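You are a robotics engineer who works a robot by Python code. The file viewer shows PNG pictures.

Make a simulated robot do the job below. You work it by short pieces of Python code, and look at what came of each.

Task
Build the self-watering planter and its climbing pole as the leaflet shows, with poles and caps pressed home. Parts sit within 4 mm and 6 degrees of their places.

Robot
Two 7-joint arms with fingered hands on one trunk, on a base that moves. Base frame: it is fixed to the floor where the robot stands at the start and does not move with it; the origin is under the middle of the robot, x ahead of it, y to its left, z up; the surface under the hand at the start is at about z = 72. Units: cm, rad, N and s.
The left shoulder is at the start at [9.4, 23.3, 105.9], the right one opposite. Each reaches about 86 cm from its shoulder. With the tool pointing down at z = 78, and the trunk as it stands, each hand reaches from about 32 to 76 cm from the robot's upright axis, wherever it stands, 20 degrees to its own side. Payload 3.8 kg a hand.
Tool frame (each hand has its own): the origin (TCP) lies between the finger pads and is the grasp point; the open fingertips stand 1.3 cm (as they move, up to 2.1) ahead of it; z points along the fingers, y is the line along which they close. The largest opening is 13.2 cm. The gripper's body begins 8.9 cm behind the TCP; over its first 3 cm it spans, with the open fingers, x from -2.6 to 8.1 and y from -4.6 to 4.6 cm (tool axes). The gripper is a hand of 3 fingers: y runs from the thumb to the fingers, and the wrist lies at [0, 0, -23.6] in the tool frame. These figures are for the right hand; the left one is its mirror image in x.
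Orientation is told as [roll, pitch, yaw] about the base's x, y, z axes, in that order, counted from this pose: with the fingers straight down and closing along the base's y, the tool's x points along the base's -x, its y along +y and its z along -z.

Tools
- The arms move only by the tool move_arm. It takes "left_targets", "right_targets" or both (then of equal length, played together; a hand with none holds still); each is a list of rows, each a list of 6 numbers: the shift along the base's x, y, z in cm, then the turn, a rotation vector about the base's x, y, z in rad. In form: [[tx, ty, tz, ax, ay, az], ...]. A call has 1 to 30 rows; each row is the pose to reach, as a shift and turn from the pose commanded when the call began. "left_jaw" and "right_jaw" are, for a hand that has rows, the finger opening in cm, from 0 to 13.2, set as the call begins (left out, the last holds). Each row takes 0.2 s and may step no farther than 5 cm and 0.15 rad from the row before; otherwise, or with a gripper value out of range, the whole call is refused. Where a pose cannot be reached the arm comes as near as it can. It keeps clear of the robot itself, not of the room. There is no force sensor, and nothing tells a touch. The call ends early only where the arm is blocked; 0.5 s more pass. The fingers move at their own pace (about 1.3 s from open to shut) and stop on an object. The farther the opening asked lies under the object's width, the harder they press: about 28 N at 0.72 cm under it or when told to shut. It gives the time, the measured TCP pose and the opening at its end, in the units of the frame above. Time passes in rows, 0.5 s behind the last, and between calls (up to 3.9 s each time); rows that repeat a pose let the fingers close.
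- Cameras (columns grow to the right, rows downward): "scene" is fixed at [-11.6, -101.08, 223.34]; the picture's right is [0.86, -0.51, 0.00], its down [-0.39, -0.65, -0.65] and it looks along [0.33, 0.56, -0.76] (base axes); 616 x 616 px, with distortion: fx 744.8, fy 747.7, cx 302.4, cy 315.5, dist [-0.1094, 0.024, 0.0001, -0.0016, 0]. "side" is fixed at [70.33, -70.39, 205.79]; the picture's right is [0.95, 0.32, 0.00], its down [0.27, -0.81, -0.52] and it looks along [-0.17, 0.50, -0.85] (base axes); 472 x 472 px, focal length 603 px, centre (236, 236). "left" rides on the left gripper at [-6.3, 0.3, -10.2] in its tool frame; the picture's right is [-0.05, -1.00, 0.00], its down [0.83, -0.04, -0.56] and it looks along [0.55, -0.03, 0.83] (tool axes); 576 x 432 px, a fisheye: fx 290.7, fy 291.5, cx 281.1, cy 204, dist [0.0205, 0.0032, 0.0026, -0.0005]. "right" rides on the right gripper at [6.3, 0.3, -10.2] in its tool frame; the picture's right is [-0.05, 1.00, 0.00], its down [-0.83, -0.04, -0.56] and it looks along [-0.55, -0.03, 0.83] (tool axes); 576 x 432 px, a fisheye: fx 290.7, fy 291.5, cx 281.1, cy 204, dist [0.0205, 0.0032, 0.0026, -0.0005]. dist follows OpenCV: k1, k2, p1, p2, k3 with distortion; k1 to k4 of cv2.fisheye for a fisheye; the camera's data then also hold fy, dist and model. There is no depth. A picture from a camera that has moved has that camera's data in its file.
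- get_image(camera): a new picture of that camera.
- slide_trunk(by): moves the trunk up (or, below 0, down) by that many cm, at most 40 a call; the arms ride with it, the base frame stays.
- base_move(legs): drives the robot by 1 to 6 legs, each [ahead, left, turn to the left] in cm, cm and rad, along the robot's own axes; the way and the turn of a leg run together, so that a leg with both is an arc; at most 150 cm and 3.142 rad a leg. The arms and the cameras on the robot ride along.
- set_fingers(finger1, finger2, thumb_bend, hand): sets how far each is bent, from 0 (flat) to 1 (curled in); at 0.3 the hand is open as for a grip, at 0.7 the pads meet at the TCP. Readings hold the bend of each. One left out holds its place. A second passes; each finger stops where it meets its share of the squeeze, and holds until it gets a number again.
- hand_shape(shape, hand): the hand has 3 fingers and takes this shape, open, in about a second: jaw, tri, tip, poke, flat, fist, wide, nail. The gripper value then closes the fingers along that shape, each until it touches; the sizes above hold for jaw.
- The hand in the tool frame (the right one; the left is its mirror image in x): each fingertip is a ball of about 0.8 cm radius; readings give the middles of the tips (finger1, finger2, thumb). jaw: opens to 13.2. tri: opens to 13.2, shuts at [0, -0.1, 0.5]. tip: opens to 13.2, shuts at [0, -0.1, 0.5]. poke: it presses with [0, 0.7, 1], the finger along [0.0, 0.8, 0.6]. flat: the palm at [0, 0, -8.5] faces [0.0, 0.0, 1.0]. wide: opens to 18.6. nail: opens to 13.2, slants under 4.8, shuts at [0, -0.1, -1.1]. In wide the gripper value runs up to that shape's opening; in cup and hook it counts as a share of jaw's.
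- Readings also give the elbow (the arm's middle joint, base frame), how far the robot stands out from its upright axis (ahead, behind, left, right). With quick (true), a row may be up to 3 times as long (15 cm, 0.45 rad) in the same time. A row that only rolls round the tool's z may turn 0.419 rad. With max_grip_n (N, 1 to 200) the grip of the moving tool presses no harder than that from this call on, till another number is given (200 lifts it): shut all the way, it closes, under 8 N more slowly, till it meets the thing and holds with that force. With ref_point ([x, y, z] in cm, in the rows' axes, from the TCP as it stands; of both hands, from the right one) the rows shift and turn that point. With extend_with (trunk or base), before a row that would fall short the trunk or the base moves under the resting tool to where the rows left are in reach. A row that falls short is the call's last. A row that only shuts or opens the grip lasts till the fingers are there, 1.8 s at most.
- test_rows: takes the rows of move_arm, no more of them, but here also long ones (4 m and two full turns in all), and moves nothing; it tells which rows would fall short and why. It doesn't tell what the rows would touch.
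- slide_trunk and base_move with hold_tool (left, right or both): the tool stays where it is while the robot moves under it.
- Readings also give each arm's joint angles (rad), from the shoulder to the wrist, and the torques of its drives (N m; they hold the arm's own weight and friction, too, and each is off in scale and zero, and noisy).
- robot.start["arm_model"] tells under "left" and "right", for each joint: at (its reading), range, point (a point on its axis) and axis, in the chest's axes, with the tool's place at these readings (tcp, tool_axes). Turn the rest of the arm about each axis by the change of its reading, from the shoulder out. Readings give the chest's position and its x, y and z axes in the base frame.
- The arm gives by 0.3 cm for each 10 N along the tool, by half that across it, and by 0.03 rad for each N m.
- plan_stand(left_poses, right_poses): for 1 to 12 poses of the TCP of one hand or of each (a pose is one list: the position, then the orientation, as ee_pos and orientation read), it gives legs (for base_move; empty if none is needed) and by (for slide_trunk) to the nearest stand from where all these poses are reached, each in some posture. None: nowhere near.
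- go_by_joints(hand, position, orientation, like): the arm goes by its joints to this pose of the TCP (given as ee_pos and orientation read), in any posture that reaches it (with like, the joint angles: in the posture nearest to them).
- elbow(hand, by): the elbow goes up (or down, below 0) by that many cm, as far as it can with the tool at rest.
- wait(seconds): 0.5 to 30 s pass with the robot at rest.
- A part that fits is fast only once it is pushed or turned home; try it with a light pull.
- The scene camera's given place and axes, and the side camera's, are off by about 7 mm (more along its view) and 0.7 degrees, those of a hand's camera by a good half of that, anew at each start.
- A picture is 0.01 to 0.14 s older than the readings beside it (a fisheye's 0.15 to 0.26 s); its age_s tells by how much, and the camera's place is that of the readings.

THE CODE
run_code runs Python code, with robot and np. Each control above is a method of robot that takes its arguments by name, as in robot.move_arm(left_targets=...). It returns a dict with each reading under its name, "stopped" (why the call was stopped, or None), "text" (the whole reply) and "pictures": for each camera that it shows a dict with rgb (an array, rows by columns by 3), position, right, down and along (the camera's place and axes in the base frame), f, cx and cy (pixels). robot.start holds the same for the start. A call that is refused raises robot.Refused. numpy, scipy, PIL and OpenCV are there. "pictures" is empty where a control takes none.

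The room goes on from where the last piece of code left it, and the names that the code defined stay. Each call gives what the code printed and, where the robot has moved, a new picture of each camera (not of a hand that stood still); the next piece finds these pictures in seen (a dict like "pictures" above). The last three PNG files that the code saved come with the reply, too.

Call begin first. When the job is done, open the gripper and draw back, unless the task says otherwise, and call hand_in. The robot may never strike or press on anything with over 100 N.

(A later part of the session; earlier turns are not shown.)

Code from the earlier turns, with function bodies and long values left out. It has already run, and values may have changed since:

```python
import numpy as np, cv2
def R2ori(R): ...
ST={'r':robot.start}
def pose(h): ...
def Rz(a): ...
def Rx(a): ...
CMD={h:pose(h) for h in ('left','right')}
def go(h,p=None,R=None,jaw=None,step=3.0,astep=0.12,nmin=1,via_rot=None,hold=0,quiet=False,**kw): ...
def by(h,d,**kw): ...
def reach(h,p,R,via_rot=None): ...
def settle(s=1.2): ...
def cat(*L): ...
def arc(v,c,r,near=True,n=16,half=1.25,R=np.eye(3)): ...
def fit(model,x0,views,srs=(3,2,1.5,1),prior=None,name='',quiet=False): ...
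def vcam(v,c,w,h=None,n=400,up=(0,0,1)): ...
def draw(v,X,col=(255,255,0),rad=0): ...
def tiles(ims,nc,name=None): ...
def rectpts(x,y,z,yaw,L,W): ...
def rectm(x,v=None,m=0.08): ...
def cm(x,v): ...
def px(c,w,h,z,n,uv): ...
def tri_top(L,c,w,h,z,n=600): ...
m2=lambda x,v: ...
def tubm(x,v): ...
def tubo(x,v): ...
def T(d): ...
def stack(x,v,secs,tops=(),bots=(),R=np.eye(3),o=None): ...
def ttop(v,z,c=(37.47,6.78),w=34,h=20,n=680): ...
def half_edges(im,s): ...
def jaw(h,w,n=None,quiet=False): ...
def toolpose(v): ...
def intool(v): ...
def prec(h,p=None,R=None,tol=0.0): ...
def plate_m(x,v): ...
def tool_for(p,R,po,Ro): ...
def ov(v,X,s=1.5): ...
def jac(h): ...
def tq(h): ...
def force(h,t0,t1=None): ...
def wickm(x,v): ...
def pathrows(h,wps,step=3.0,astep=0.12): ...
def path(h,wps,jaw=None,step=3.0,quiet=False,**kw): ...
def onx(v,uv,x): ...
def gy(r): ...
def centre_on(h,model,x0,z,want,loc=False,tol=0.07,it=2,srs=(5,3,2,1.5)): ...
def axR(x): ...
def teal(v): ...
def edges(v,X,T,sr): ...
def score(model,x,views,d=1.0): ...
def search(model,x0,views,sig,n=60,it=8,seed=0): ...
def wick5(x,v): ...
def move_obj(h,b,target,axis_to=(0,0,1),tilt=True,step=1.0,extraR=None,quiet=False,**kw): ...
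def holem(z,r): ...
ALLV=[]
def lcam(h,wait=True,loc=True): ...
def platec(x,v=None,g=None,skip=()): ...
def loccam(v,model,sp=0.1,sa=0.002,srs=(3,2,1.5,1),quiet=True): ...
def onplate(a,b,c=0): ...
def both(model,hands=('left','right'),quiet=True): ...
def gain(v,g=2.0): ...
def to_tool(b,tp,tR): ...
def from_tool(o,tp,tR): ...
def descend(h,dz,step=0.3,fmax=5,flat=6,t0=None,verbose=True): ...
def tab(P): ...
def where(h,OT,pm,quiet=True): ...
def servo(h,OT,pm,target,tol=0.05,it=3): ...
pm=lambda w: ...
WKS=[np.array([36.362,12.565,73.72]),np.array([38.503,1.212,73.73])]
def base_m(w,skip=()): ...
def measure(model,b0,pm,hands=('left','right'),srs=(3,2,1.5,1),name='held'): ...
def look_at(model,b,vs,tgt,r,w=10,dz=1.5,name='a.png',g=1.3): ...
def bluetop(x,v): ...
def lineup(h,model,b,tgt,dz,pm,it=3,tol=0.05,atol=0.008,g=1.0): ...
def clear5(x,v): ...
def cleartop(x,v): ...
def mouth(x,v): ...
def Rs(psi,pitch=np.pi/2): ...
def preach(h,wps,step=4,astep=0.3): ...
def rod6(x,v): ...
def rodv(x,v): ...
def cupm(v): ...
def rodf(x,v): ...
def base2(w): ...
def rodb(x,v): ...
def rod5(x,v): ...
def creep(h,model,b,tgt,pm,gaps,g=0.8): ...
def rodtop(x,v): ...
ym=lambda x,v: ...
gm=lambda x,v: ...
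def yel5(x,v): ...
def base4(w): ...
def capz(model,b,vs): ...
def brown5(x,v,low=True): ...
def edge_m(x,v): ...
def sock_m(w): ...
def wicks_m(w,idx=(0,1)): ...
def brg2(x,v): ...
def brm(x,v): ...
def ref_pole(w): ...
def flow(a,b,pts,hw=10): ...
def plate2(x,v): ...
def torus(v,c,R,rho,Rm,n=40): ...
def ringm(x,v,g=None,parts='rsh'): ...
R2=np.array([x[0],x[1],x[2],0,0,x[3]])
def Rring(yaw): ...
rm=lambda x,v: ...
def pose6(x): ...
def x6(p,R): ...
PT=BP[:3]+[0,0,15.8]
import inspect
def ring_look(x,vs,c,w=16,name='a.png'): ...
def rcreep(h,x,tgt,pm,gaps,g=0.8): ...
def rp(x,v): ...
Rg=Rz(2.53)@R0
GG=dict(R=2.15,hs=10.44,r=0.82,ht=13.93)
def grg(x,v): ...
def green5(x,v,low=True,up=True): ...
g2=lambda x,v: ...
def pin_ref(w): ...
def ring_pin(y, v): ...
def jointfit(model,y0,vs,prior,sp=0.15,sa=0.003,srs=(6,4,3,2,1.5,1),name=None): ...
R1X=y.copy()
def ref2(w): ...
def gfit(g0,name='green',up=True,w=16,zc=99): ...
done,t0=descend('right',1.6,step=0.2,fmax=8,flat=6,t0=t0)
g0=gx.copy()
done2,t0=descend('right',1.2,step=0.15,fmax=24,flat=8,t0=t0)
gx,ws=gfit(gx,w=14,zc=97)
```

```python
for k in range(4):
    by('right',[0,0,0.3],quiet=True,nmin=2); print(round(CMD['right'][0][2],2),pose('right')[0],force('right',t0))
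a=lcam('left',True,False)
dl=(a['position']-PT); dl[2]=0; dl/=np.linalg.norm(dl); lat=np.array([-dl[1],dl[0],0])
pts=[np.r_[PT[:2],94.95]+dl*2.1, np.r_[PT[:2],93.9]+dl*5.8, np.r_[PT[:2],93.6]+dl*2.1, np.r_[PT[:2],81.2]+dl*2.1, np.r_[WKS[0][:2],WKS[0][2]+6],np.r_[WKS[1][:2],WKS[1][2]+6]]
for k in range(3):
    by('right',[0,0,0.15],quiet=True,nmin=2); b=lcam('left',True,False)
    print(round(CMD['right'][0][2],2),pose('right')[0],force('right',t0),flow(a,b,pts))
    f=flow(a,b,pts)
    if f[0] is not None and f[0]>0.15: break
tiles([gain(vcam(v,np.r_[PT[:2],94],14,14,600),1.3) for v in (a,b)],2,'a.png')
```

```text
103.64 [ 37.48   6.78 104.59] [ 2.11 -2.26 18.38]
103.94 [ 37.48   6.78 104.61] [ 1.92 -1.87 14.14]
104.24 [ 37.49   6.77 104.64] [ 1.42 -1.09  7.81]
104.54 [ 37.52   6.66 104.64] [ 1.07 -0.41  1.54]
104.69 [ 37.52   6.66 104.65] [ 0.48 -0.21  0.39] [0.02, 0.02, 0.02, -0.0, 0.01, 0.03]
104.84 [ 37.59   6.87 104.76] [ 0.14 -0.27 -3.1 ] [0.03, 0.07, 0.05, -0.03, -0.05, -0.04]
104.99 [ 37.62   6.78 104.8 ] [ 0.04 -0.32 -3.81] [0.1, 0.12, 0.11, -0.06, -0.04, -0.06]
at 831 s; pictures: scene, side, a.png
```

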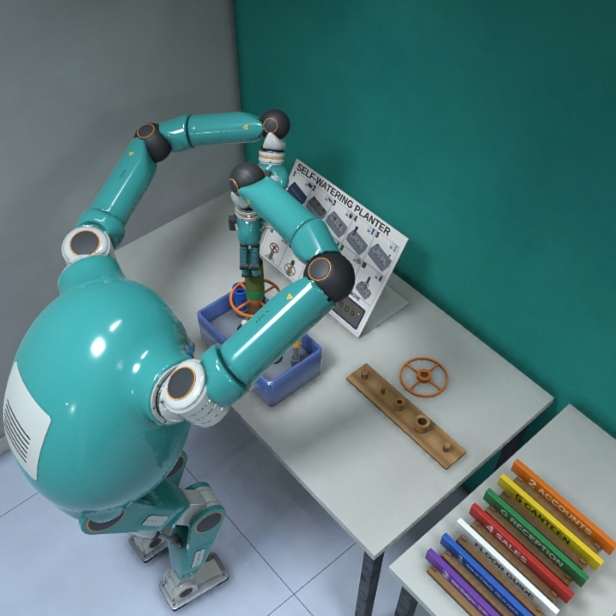

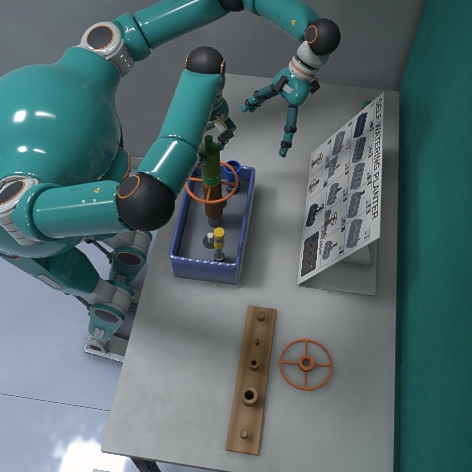

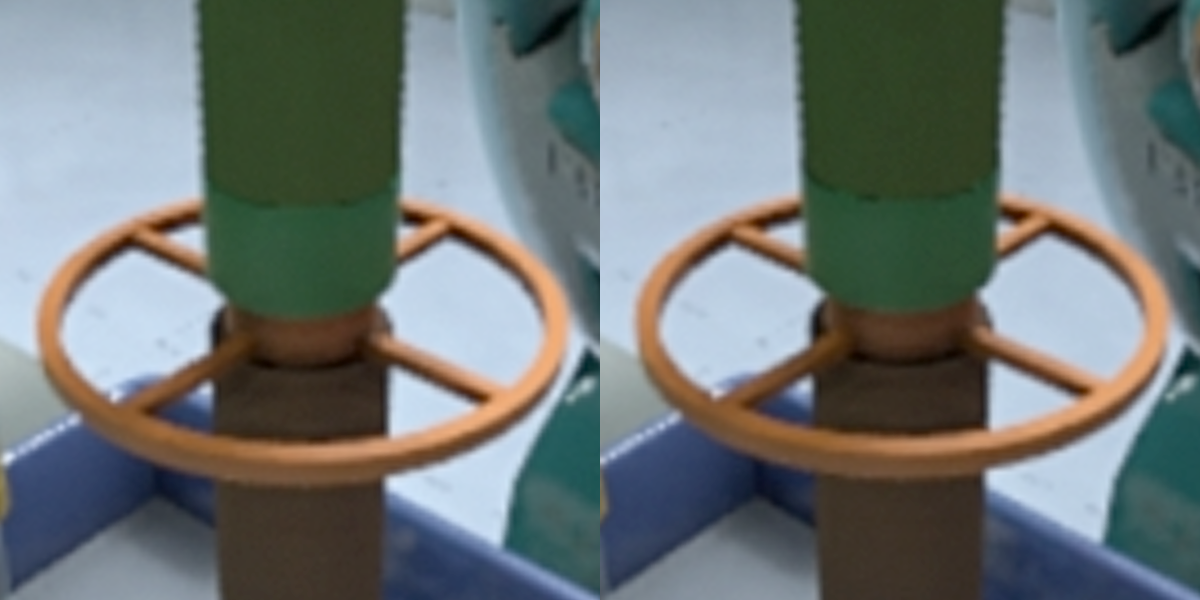

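```python
for k in range(3):
    by('right',[0,0,-0.17],quiet=True,nmin=2); print(round(CMD['right'][0][2],2),pose('right')[0],force('right',t0))
jaw('right',0,n=8); jaw('right',5.2); jaw('right',7.5)
b=lcam('left',True,False); print(flow(a,b,pts))
by('right',[0,0,8.5],step=2)
v=lcam('right',True,False)
tiles([gain(vcam(w,np.r_[PT[:2],92],36,36,700),1.3) for w in (b,v)],2,'a.png')
```

```text
104.82 [ 37.48   6.75 104.88] [ 0.1  -0.33 -2.33]
104.65 [ 37.51   6.77 104.85] [ 0.87 -0.36 -0.4 ]
104.48 [ 37.47   6.76 104.83] [2.31 0.05 3.94]
right gap 3.64 tips [[1.18, 2.54, 0.49], [-1.24, 2.59, 0.47], [0.01, -2.72, 0.44]] bend [0.6, 0.59, 0.59]
right gap 5.1 tips [[1.22, 3.46, 0.57], [-1.22, 3.32, 0.54], [0.07, -3.45, 0.33]] bend [0.54, 0.55, 0.55]
right gap 7.52 tips [[1.15, 4.52, 0.45], [-1.18, 4.51, 0.54], [0.09, -4.62, 0.42]] bend [0.47, 0.48, 0.48]
[-0.02, -0.02, -0.01, -0.01, -0.06, -0.02]
right at [ 37.64   6.6  112.87] err [ 0.15 -0.13 -0.11] aerr [-0.1 -0.3 -0.1] gap 7.52 t 838.5
at 840 s; pictures: scene, right, side, a.png
```

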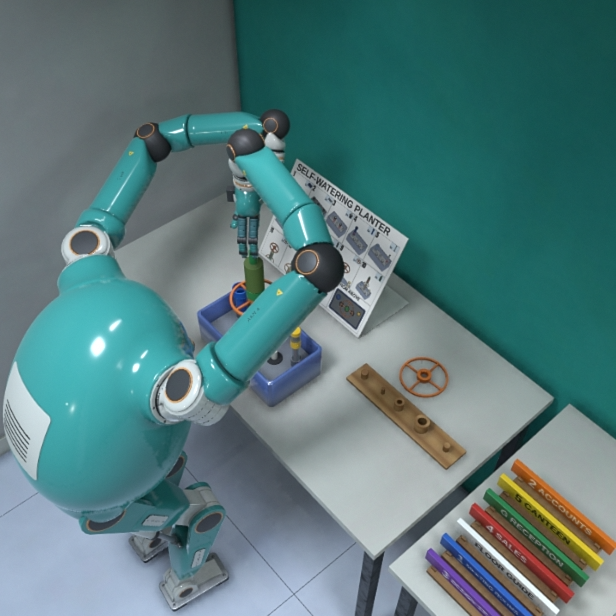

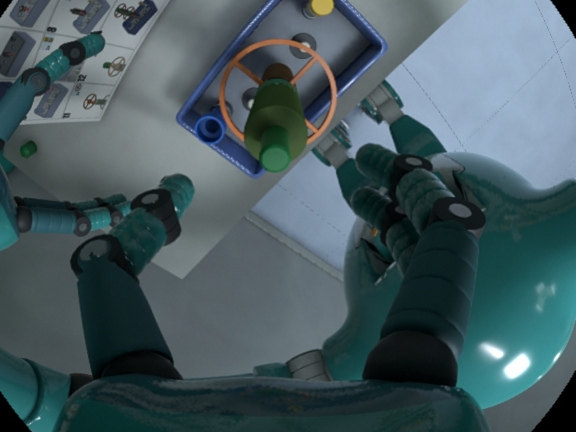

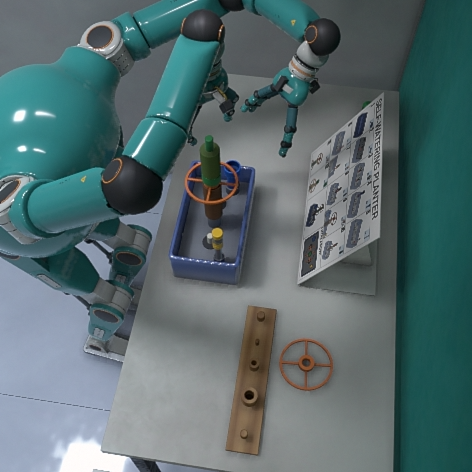

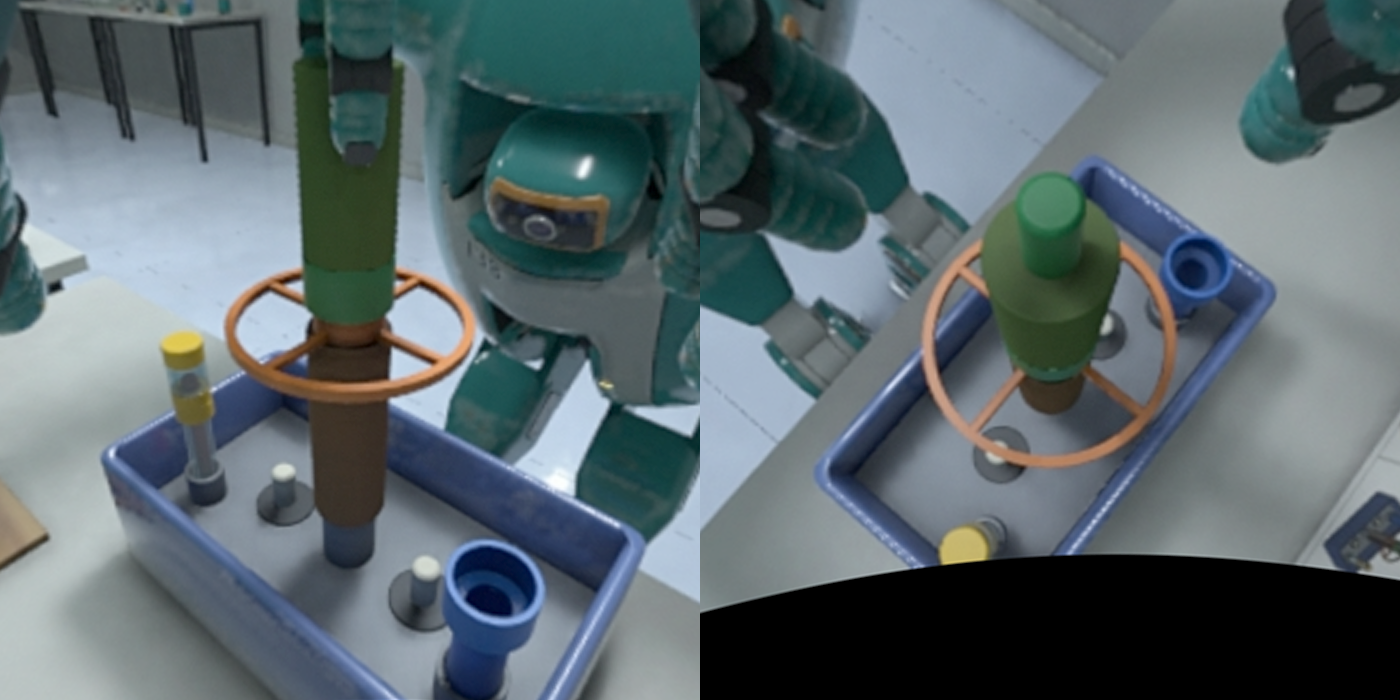

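```python
print(R2)
for k in (0,1,2):
    yaw=0.257+np.pi/4+k*np.pi/2; R=Rring(yaw)
    print(round(yaw,2),preach('right',[(np.array([48,-12,113.]),Rg),(np.array([62,-20,95]),R),(np.array([69.34,-20.12,80]),R),(np.array([69.34,-20.12,73.3]),R)]))
print(preach('right',[(np.array([37.3,6.7,114.]),Rring(2.535)),(np.array([37.3,6.7,107.]),Rring(2.535))]))
print(ST['r']['trunk travel left (down, up)'])
```

```text
[ 69.34 -20.12  72.14   0.     0.     0.26]
1.04 True
2.61 True
4.18 True
True
[-37.9, 10.3]
at 840 s; pictures: scene, side
```

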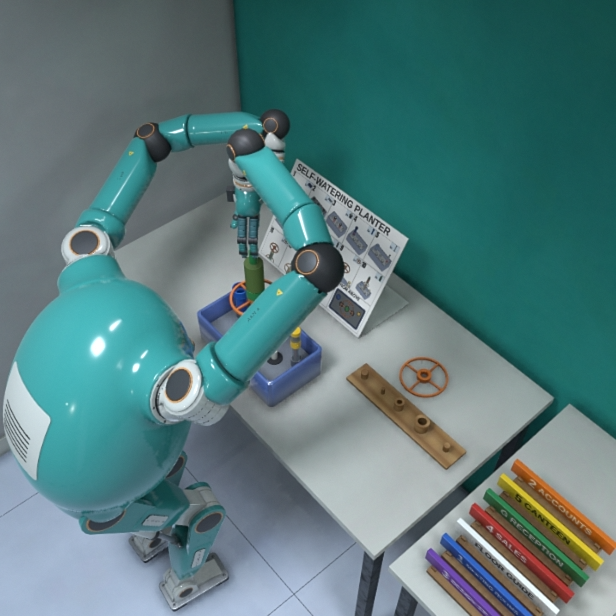

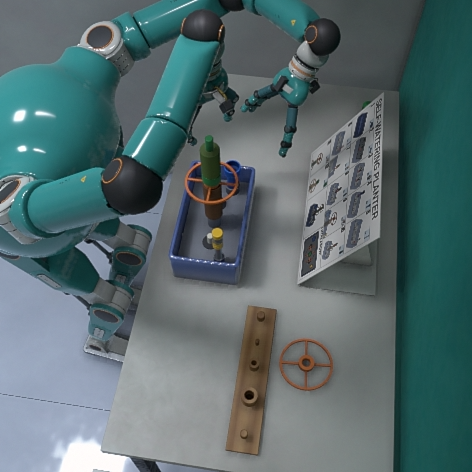

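```python
R=Rring(0.257+np.pi/4+np.pi/2)
path('right',[(np.array([48,-12,113.]),Rg),(np.array([62,-20,95]),R),(np.array([69.34,-20.12,80]),R)],jaw=4.8)
v=lcam('right',True,False)
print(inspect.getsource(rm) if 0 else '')
r3=lambda x,v: ringm(np.r_[x[0],x[1],72.14,0,0,x[2]],v)
w=fit(r3,np.array([R2[0],R2[1],R2[5]]),[v],srs=(8,5,3,2,1.5),name='ring2')
w6=fit(ringm,np.r_[w[0],w[1],72.14,0,0,w[2]],[v],srs=(3,2,1.5,1),prior=[.3,.3,.3,.005,.005,.05],name='ring2')
tiles([draw(gain(vcam(v,np.r_[w[:2],72.5],16,16,700),1.3),ringm(w6,v)[0])],1,'a.png')
```

```text
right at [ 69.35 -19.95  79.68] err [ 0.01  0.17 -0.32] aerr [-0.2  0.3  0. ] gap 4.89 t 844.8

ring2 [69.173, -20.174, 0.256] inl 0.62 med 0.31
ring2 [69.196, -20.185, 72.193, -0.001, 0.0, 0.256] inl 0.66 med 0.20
at 846 s; pictures: scene, right, side, a.png
```

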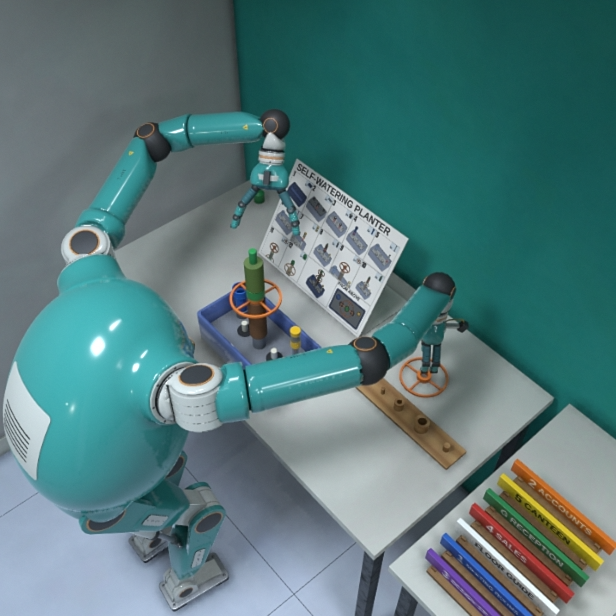

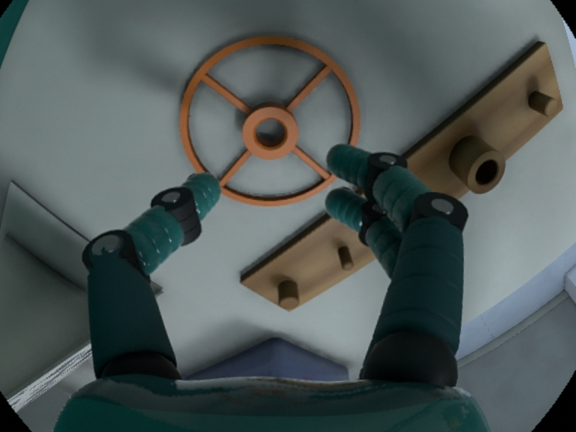

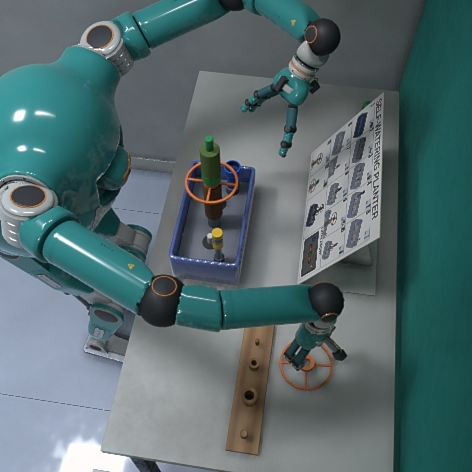

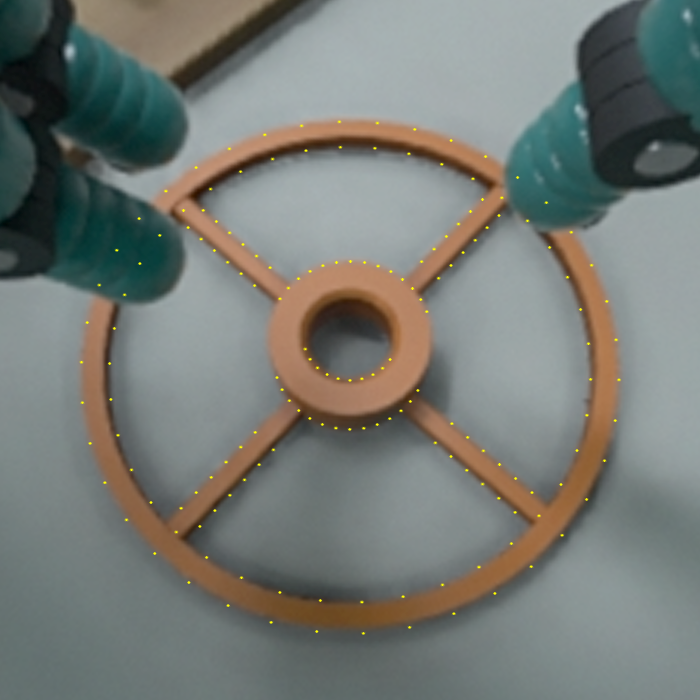

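```python
r3=lambda x,v: ringm(np.r_[x[0],x[1],72.17,0,0,x[2]],v)
go('right',np.array([69.2,-20.15,75.8]),R,step=1.5,quiet=True)
v,w=centre_on('right',r3,w,73.0,np.array([0,gy(1.7)]),srs=(5,3,2,1.5),it=2)
by('right',[0,0,74.6-CMD['right'][0][2]],quiet=True,nmin=2)
v,w=centre_on('right',r3,w,73.0,np.array([0,gy(1.7)]),srs=(5,3,2,1.5),it=1)
done,t0=descend('right',1.3,step=0.15,fmax=2.5,flat=5); print(CMD['right'][0])
v=lcam('right',True,False); w=fit(r3,w,[v],srs=(3,2,1.5),name='ring2'); tp,tR=toolpose(v); print((np.r_[w[:2],73]-tp)@tR)
tiles([draw(gain(vcam(v,np.r_[w[:2],72.5],14,14,700),1.3),r3(w,v)[0])],1,'a.png')
```

```text
obj [ 69.32 -20.06   0.26] in tool [ 0.38 -0.11  2.74] tool z 75.74
obj [ 69.51 -20.2    0.26] in tool [0.17 0.09 2.63] tool z 75.62
obj [ 69.41 -20.16   0.26] in tool [-0.1   0.18  2.76] tool z 75.75
obj [ 69.32 -20.08   0.26] in tool [-0.17  0.19  1.59] tool z 74.58
obj [ 69.38 -20.13   0.26] in tool [0.04 0.13 1.55] tool z 74.54
0.15 z74.50 e0.05 F(-0.3 -0.3 0.8) | 0.30 z74.27 e-0.03 F(-0.5 -0.3 1.4) | 0.45 z74.15 e0.00 F(0.1 -0.4 -0.3) | 0.60 z74.11 e0.11 F(-0.4 -0.3 1.2) | 0.75 z73.88 e0.03 F(-0.3 -0.2 0.8) | 0.90 z73.71 e0.01 F(-0.5 -0.2 1.3) | 1.05 z73.48 e-0.07 F(-0.2 -0.1 0.8) | 1.20 z73.47 e0.07 F(0.2 0.7 4.5) | STOP
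[ 69.61 -20.19  73.4 ]
ring2 [69.358, -20.22, 0.257] inl 0.48 med 0.29
[0.02 0.19 0.47]
at 862 s; pictures: scene, right, side, a.png
```

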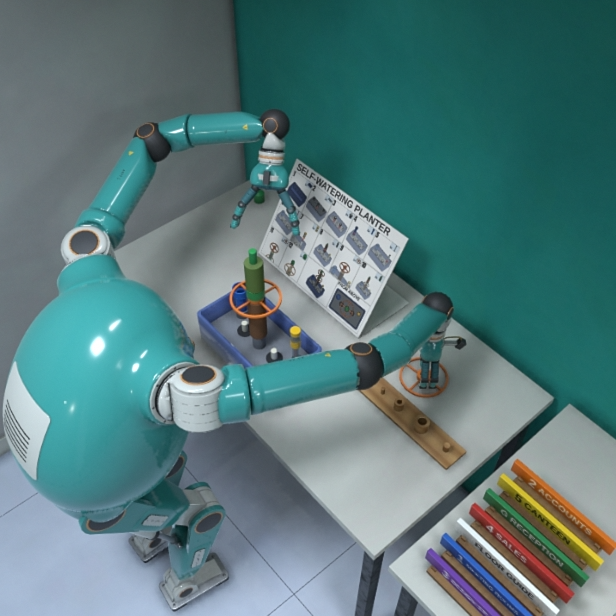

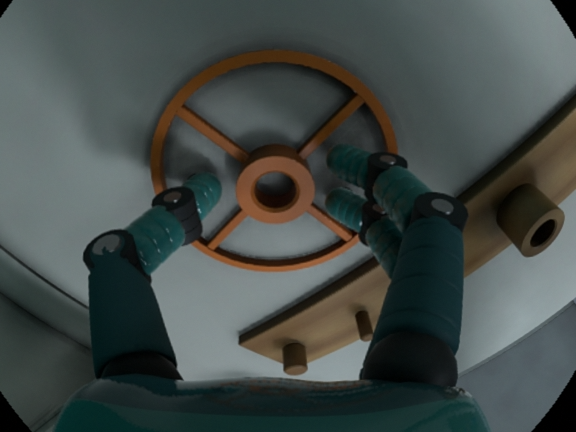

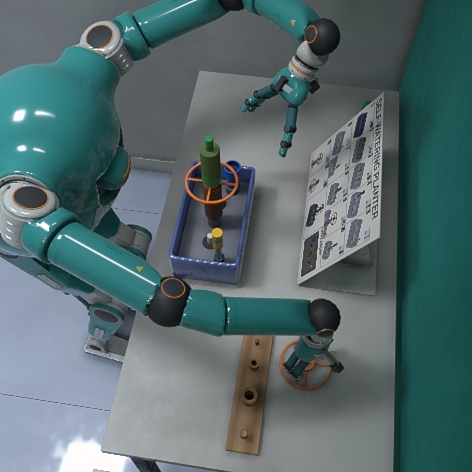

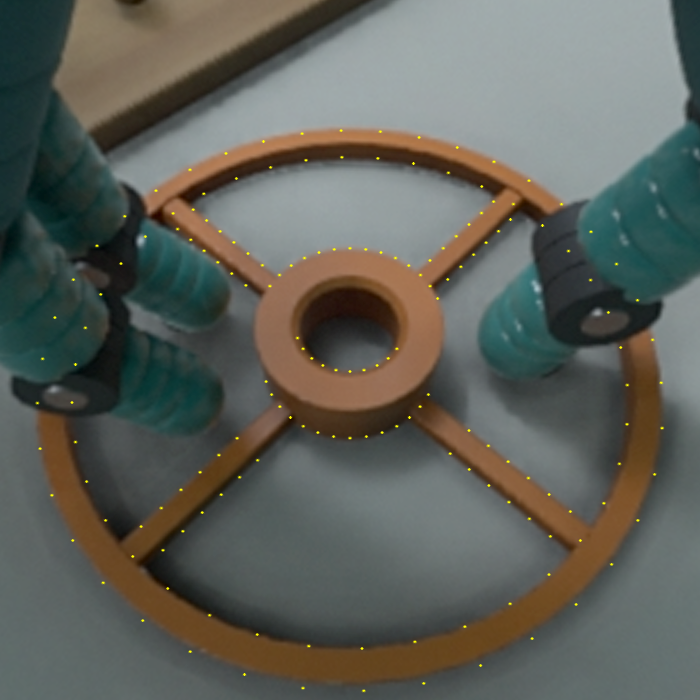

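```python
by('right',[0,0,73.75-CMD['right'][0][2]],quiet=True,nmin=2); print(pose('right')[0],force('right',t0))
jaw('right',4.0,n=6); jaw('right',0,n=6)
by('right',[0,0,2.4],step=0.8,quiet=True)
v=lcam('right',True,False)
x=fit(ringm,np.r_[w[:2],74.55,0,0,w[2]],[v],srs=(6,4,3,2,1.5,1),prior=[.3,.3,.3,.04,.04,.05],name='ring2')
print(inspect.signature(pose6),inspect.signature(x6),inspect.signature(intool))
tp,tR=toolpose(v); Rm=axR(x)@Rz(x[5]); po=tR.T@(x[:3]-tp); Ro=tR.T@Rm; print(po,Ro)
tiles([draw(gain(vcam(v,x[:3]+[0,0,.5],14,14,700),1.3),ringm(x,v)[0])],1,'a.png')
```

```text
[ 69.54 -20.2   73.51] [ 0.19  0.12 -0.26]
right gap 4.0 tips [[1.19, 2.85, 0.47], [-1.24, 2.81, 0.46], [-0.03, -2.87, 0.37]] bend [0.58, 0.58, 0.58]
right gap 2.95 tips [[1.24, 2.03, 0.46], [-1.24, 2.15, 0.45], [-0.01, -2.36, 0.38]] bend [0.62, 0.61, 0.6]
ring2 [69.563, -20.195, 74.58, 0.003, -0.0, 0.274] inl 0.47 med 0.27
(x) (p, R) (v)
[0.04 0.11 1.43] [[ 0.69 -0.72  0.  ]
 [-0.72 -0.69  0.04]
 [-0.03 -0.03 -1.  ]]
at 867 s; pictures: scene, right, side, a.png
```

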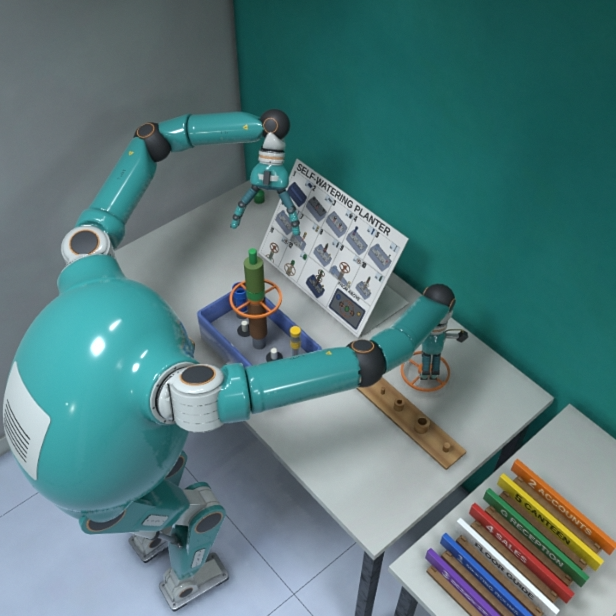

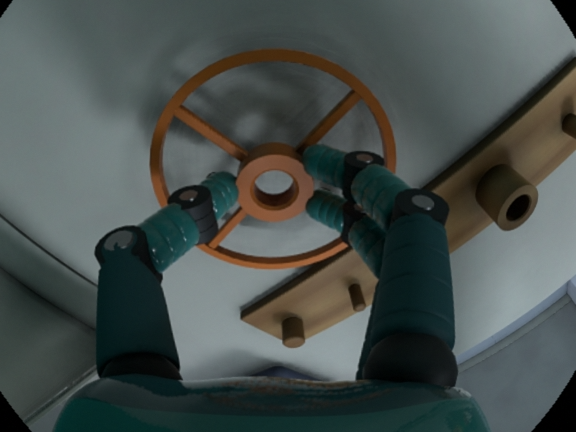

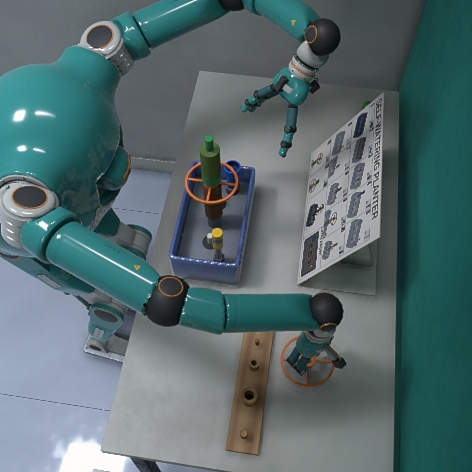

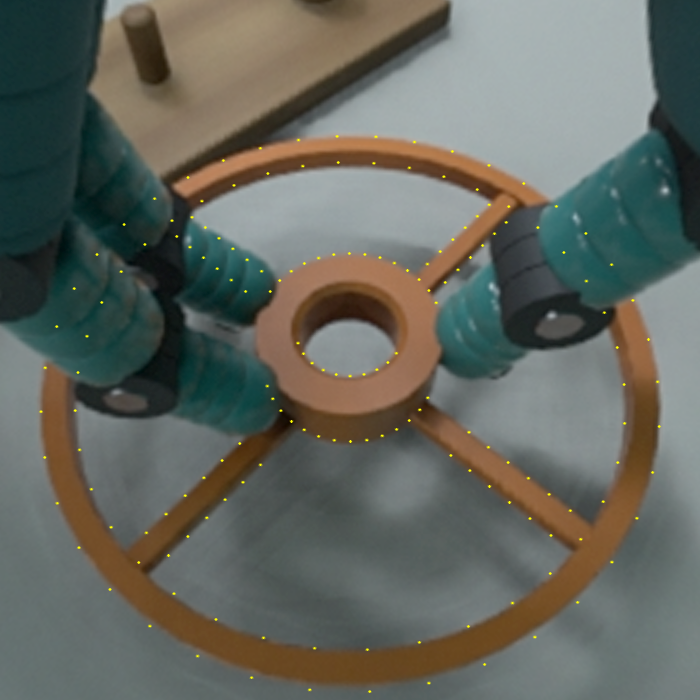

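```python
GP=np.r_[37.345,6.62,94.92,0,0]; PT2=GP[:3]+[0,0,GG['ht']]
pl,Rl=CMD['left']; print(reach('left',pl+[0,0,12],Rl))
pt,Rt=tool_for(PT2+[0,0,3.0],Rz(0.179),po,Ro); print(pt,R2ori(Rt))
wps=[(np.array([68,-20,84.]),R),(np.array([55,-17,105.]),Rt),(np.array([48,-10,pt[2]+1]),Rt),(pt+[0,0,1],Rt),(pt,Rt)]
print(preach('right',wps))
by('left',[0,0,12])
```

```text
True
[ 37.42   6.79 113.46] [0.04 0.   2.52]
True
left at [ 46.59  18.2  115.28] err [ 0.04  0.24 -0.07] aerr [0.  0.1 0.1] gap 13.18 t 868.2
at 868 s; pictures: scene, left, side
```

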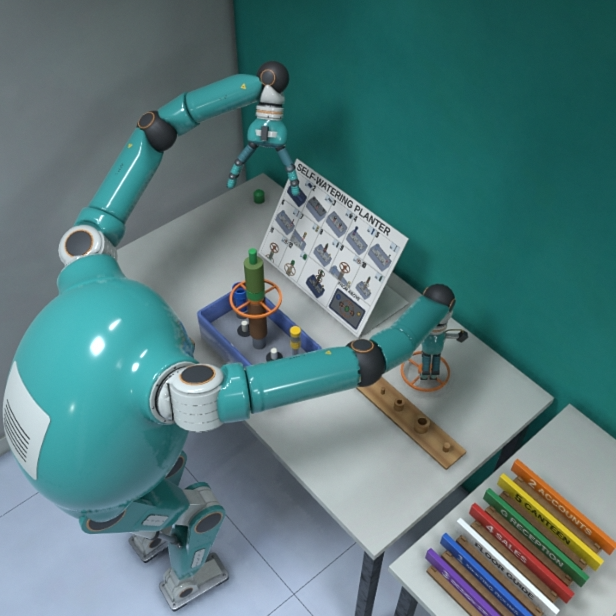

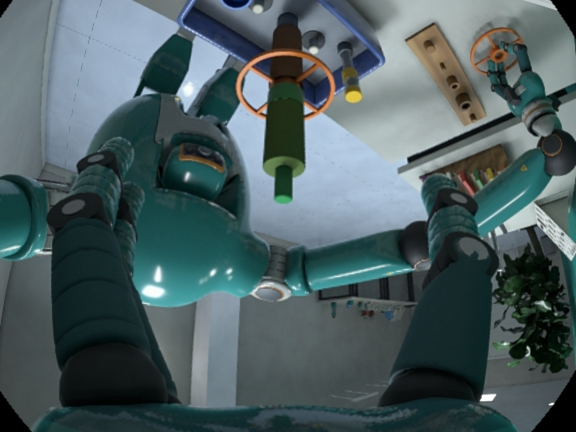

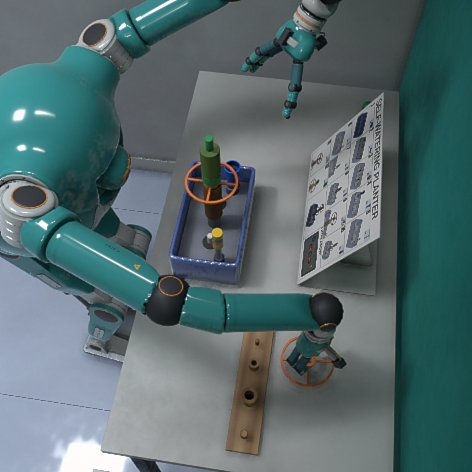

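```python
path('right',wps[:3],step=2.5,quiet=True); path('right',wps[3:],step=2)
def gp_ref(w):
    g=GG
    if w['hand']=='left':
        return stack(GP,w,[(4,g['hs']-.2,g['R']),(g['hs']+.4,g['ht']-.3,g['r'])],[(g['hs']-.03,g['R']-.02),(g['ht']-.05,g['r']-.05)],[(g['hs'],g['r'])],o=GP[:3])
    return stack(GP,w,[(5,g['hs']-.2,g['R']),(g['hs']+.3,g['hs']+1.6,g['r'])],[],[(g['hs'],g['r']),(g['hs']-.02,g['R']-.02)],o=GP[:3])
def rfit(x0,w=14,zc=None,ref=None):
    ref=ref or gp_ref; settle(); vv=[lcam(h,False,False) for h in ('left','right')]
    m=lambda x,v: cat(ringm(x,v),ref(v))
    x,ws,cs=jointfit(m,x0,vv,[.3,.3,.3,.03,.03,.05],srs=(8,5,3,2,1.5,1),name='ring2')
    c=np.r_[PT2[:2],PT2[2] if zc is None else zc]
    tiles([draw(draw(gain(vcam(v,c,w,w,650),1.3),ringm(x,v)[0]),ref(v)[0],(255,0,0)) for v in ws],2,'a.png')
    print('  off',x[:3]-PT2,'tilt deg',x[3:5]*57.3,'yaw',round(x[5],3))
    return x,ws
x,ws=rfit(np.r_[PT2+[0,0,3],0,0,0.179],w=16)
```

```text
right at [ 37.39   7.   113.53] err [-0.03  0.21  0.07] aerr [-0.1 -0.1  0. ] gap 2.98 t 875.3
ring2 [37.203, 6.669, 111.903, -0.019, -0.02, 0.145] cam [[0.06, 0.05, -0.13], [0.05, -0.08, -0.07]]
  off [-0.14  0.05  2.86] tilt deg [-1.07 -1.17] yaw 0.145
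at 877 s; pictures: scene, right, side, a.png
```

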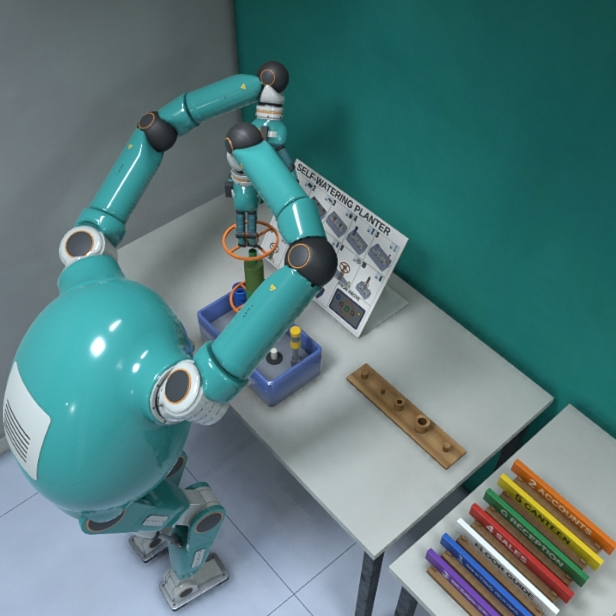

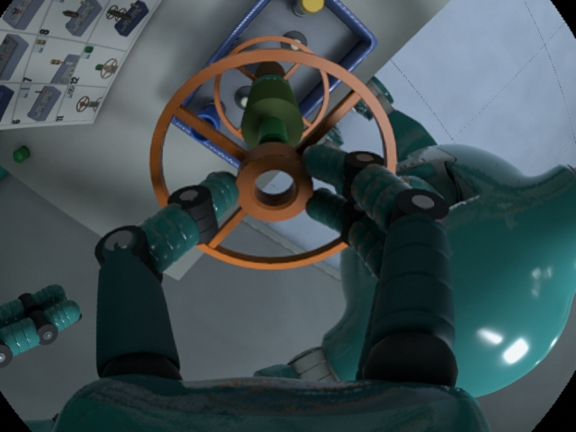

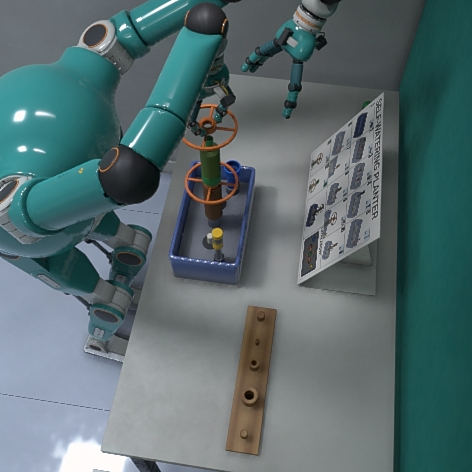

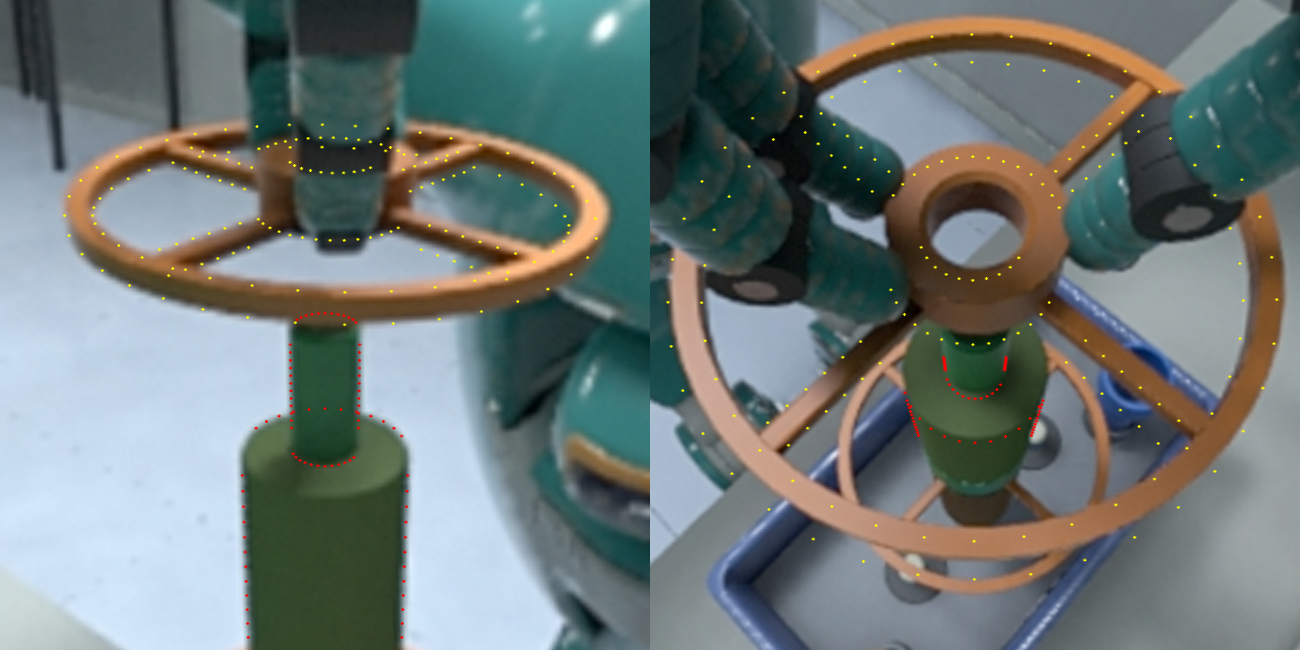

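```python
def rfit(w=14,zc=None,ref=None,vv=None):
    ref=ref or gp_ref
    if vv is None: settle(); vv=[lcam(h,False,False) for h in ('left','right')]
    vv=[jointfit(lambda y,v:ref(v),[0.],[v],[1.],srs=(8,5,3,2,1.5))[1][0] for v in vv]
    tp,tR=toolpose(vv[1]); x0=np.array(x6(tp+tR@po,tR@Ro))
    m=lambda x,v: cat(ringm(x,v),ref(v))
    x,ws,cs=jointfit(m,x0,vv,[.3,.3,.3,.03,.03,.05],srs=(4,3,2,1.5,1),name='ring2')
    c=np.r_[PT2[:2],PT2[2] if zc is None else zc]
    tiles([draw(draw(gain(vcam(v,c,w,w,650),1.3),ringm(x,v)[0]),ref(v)[0],(255,0,0)) for v in ws],2,'a.png')
    print('  start',x0[:3]-PT2,'off',x[:3]-PT2,'tilt deg',x[3:5]*57.3,'yaw',round(x[5],3))
    return x,ws
x,ws=rfit(w=16,vv=ALLV[-2:])
```

```text
ring2 [37.21, 6.786, 111.959, -0.017, -0.022, 0.182] cam [[-0.0, -0.01, -0.0], [0.0, -0.01, -0.05]]
  start [-0.18  0.22  2.86] off [-0.14  0.17  2.92] tilt deg [-1.   -1.24] yaw 0.182
at 877 s; pictures: a.png
```

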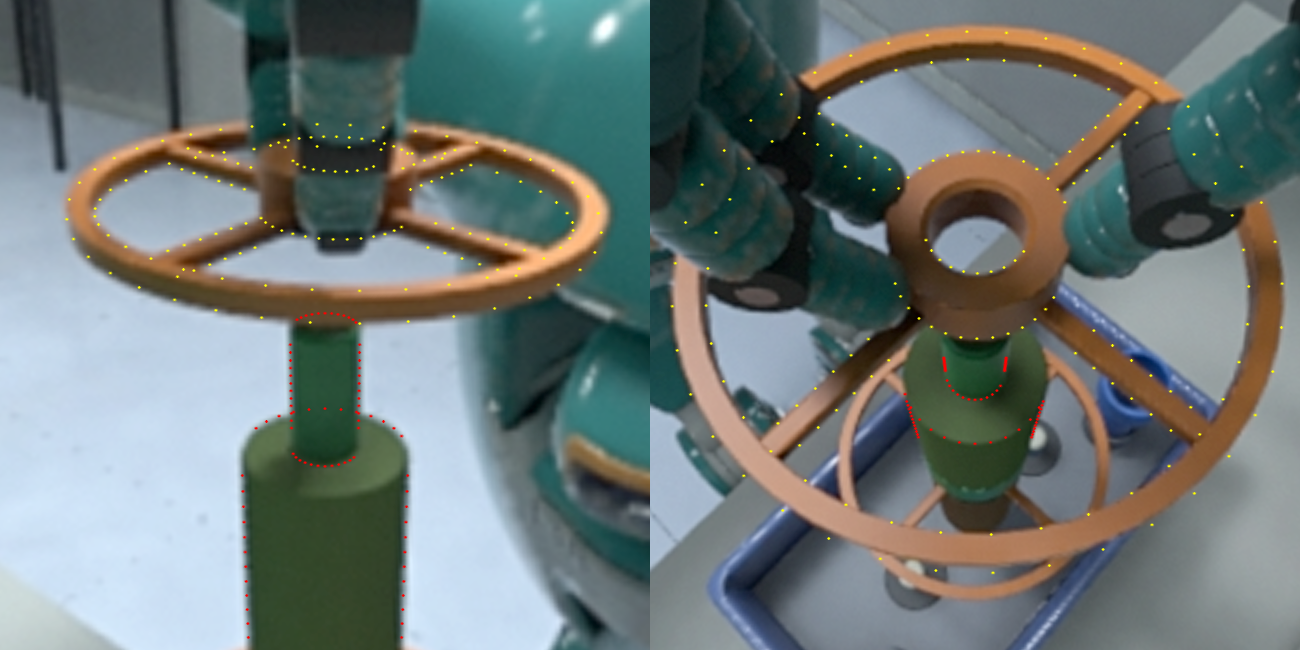

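```python
b=x[:5].copy(); b[3:]*=0.7
move_obj('right',b,PT2+[0,0,1.8],quiet=True)
x,ws=rfit(w=14)
tp,tR=toolpose(ws[1]); po=tR.T@(x[:3]-tp); Ro=tR.T@(axR(x)@Rz(x[5]))
e=x[:3]-PT2; by('right',[-.8*e[0],-.8*e[1],0.9-e[2]],quiet=True,nmin=2)
x,ws=rfit(w=14)
```

```text
ring2 [37.307, 6.633, 110.83, 0.001, 0.013, 0.177] cam [[0.0, 0.0, 0.03], [0.02, 0.01, -0.02]]
  start [-0.05  0.03  1.74] off [-0.04  0.01  1.79] tilt deg [0.05 0.76] yaw 0.177
ring2 [37.36, 6.609, 109.914, 0.007, 0.013, 0.177] cam [[-0.01, 0.01, 0.04], [-0.0, -0.02, 0.02]]
  start [ 0.01 -0.02  0.9 ] off [ 0.02 -0.01  0.87] tilt deg [0.4  0.72] yaw 0.177
at 881 s; pictures: scene, right, side, a.png
```

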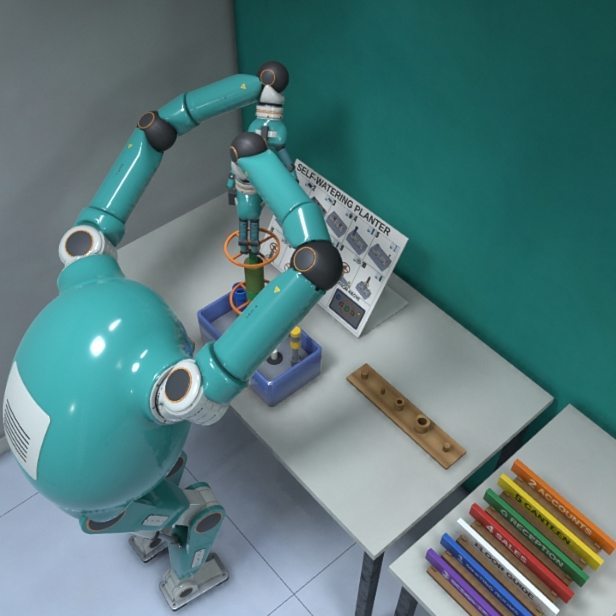

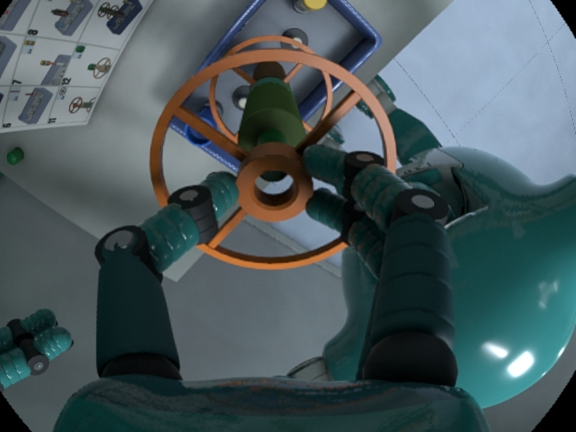

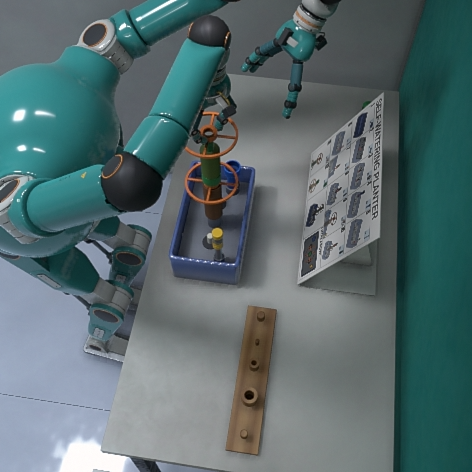

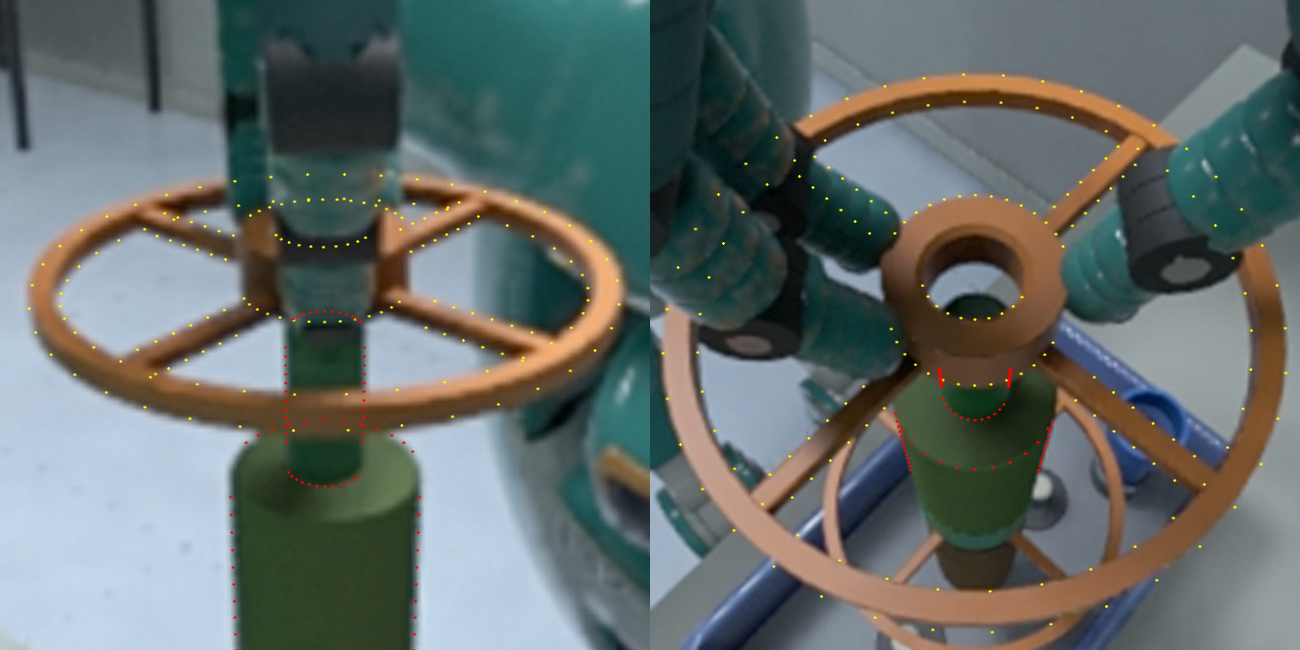

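```python
by('right',[0,0,-0.5],quiet=True,nmin=2)
x,ws=rfit(w=14)
e=x[:3]-PT2
if np.hypot(*e[:2])>0.06: by('right',[-.7*e[0],-.7*e[1],-0.1],quiet=True,nmin=2)
done,t0=descend('right',1.6,step=0.2,fmax=3,flat=3)
x,ws=rfit(w=14,zc=PT2[2]-1)
```

```text
ring2 [37.369, 6.632, 109.409, 0.006, 0.015, 0.175] cam [[-0.01, 0.05, 0.04], [-0.0, -0.06, 0.07]]
  start [0.02 0.   0.47] off [0.02 0.01 0.37] tilt deg [0.35 0.87] yaw 0.175
0.20 z110.81 e0.06 F(-0.4 0.5 -0.1) | 0.40 z110.60 e0.05 F(0.1 -0.5 0.9) | 0.60 z110.25 e-0.10 F(-0.5 0.3 -0.1) | 0.80 z110.03 e-0.12 F(-0.3 0.3 0.2) | 1.00 z109.91 e-0.04 F(-0.5 0.3 0.0) | 1.20 z109.63 e-0.12 F(-0.4 -0.2 1.3) | 1.40 z109.61 e0.06 F(-0.4 0.1 0.3) | 1.60 z109.33 e-0.02 F(-0.4 -0.2 1.1)
ring2 [37.363, 6.57, 107.944, 0.005, 0.016, 0.178] cam [[-0.01, 0.02, 0.07], [0.01, -0.0, -0.01]]
  start [ 0.02 -0.06 -1.06] off [ 0.02 -0.05 -1.1 ] tilt deg [0.27 0.89] yaw 0.178
at 889 s; pictures: scene, right, side, a.png
```

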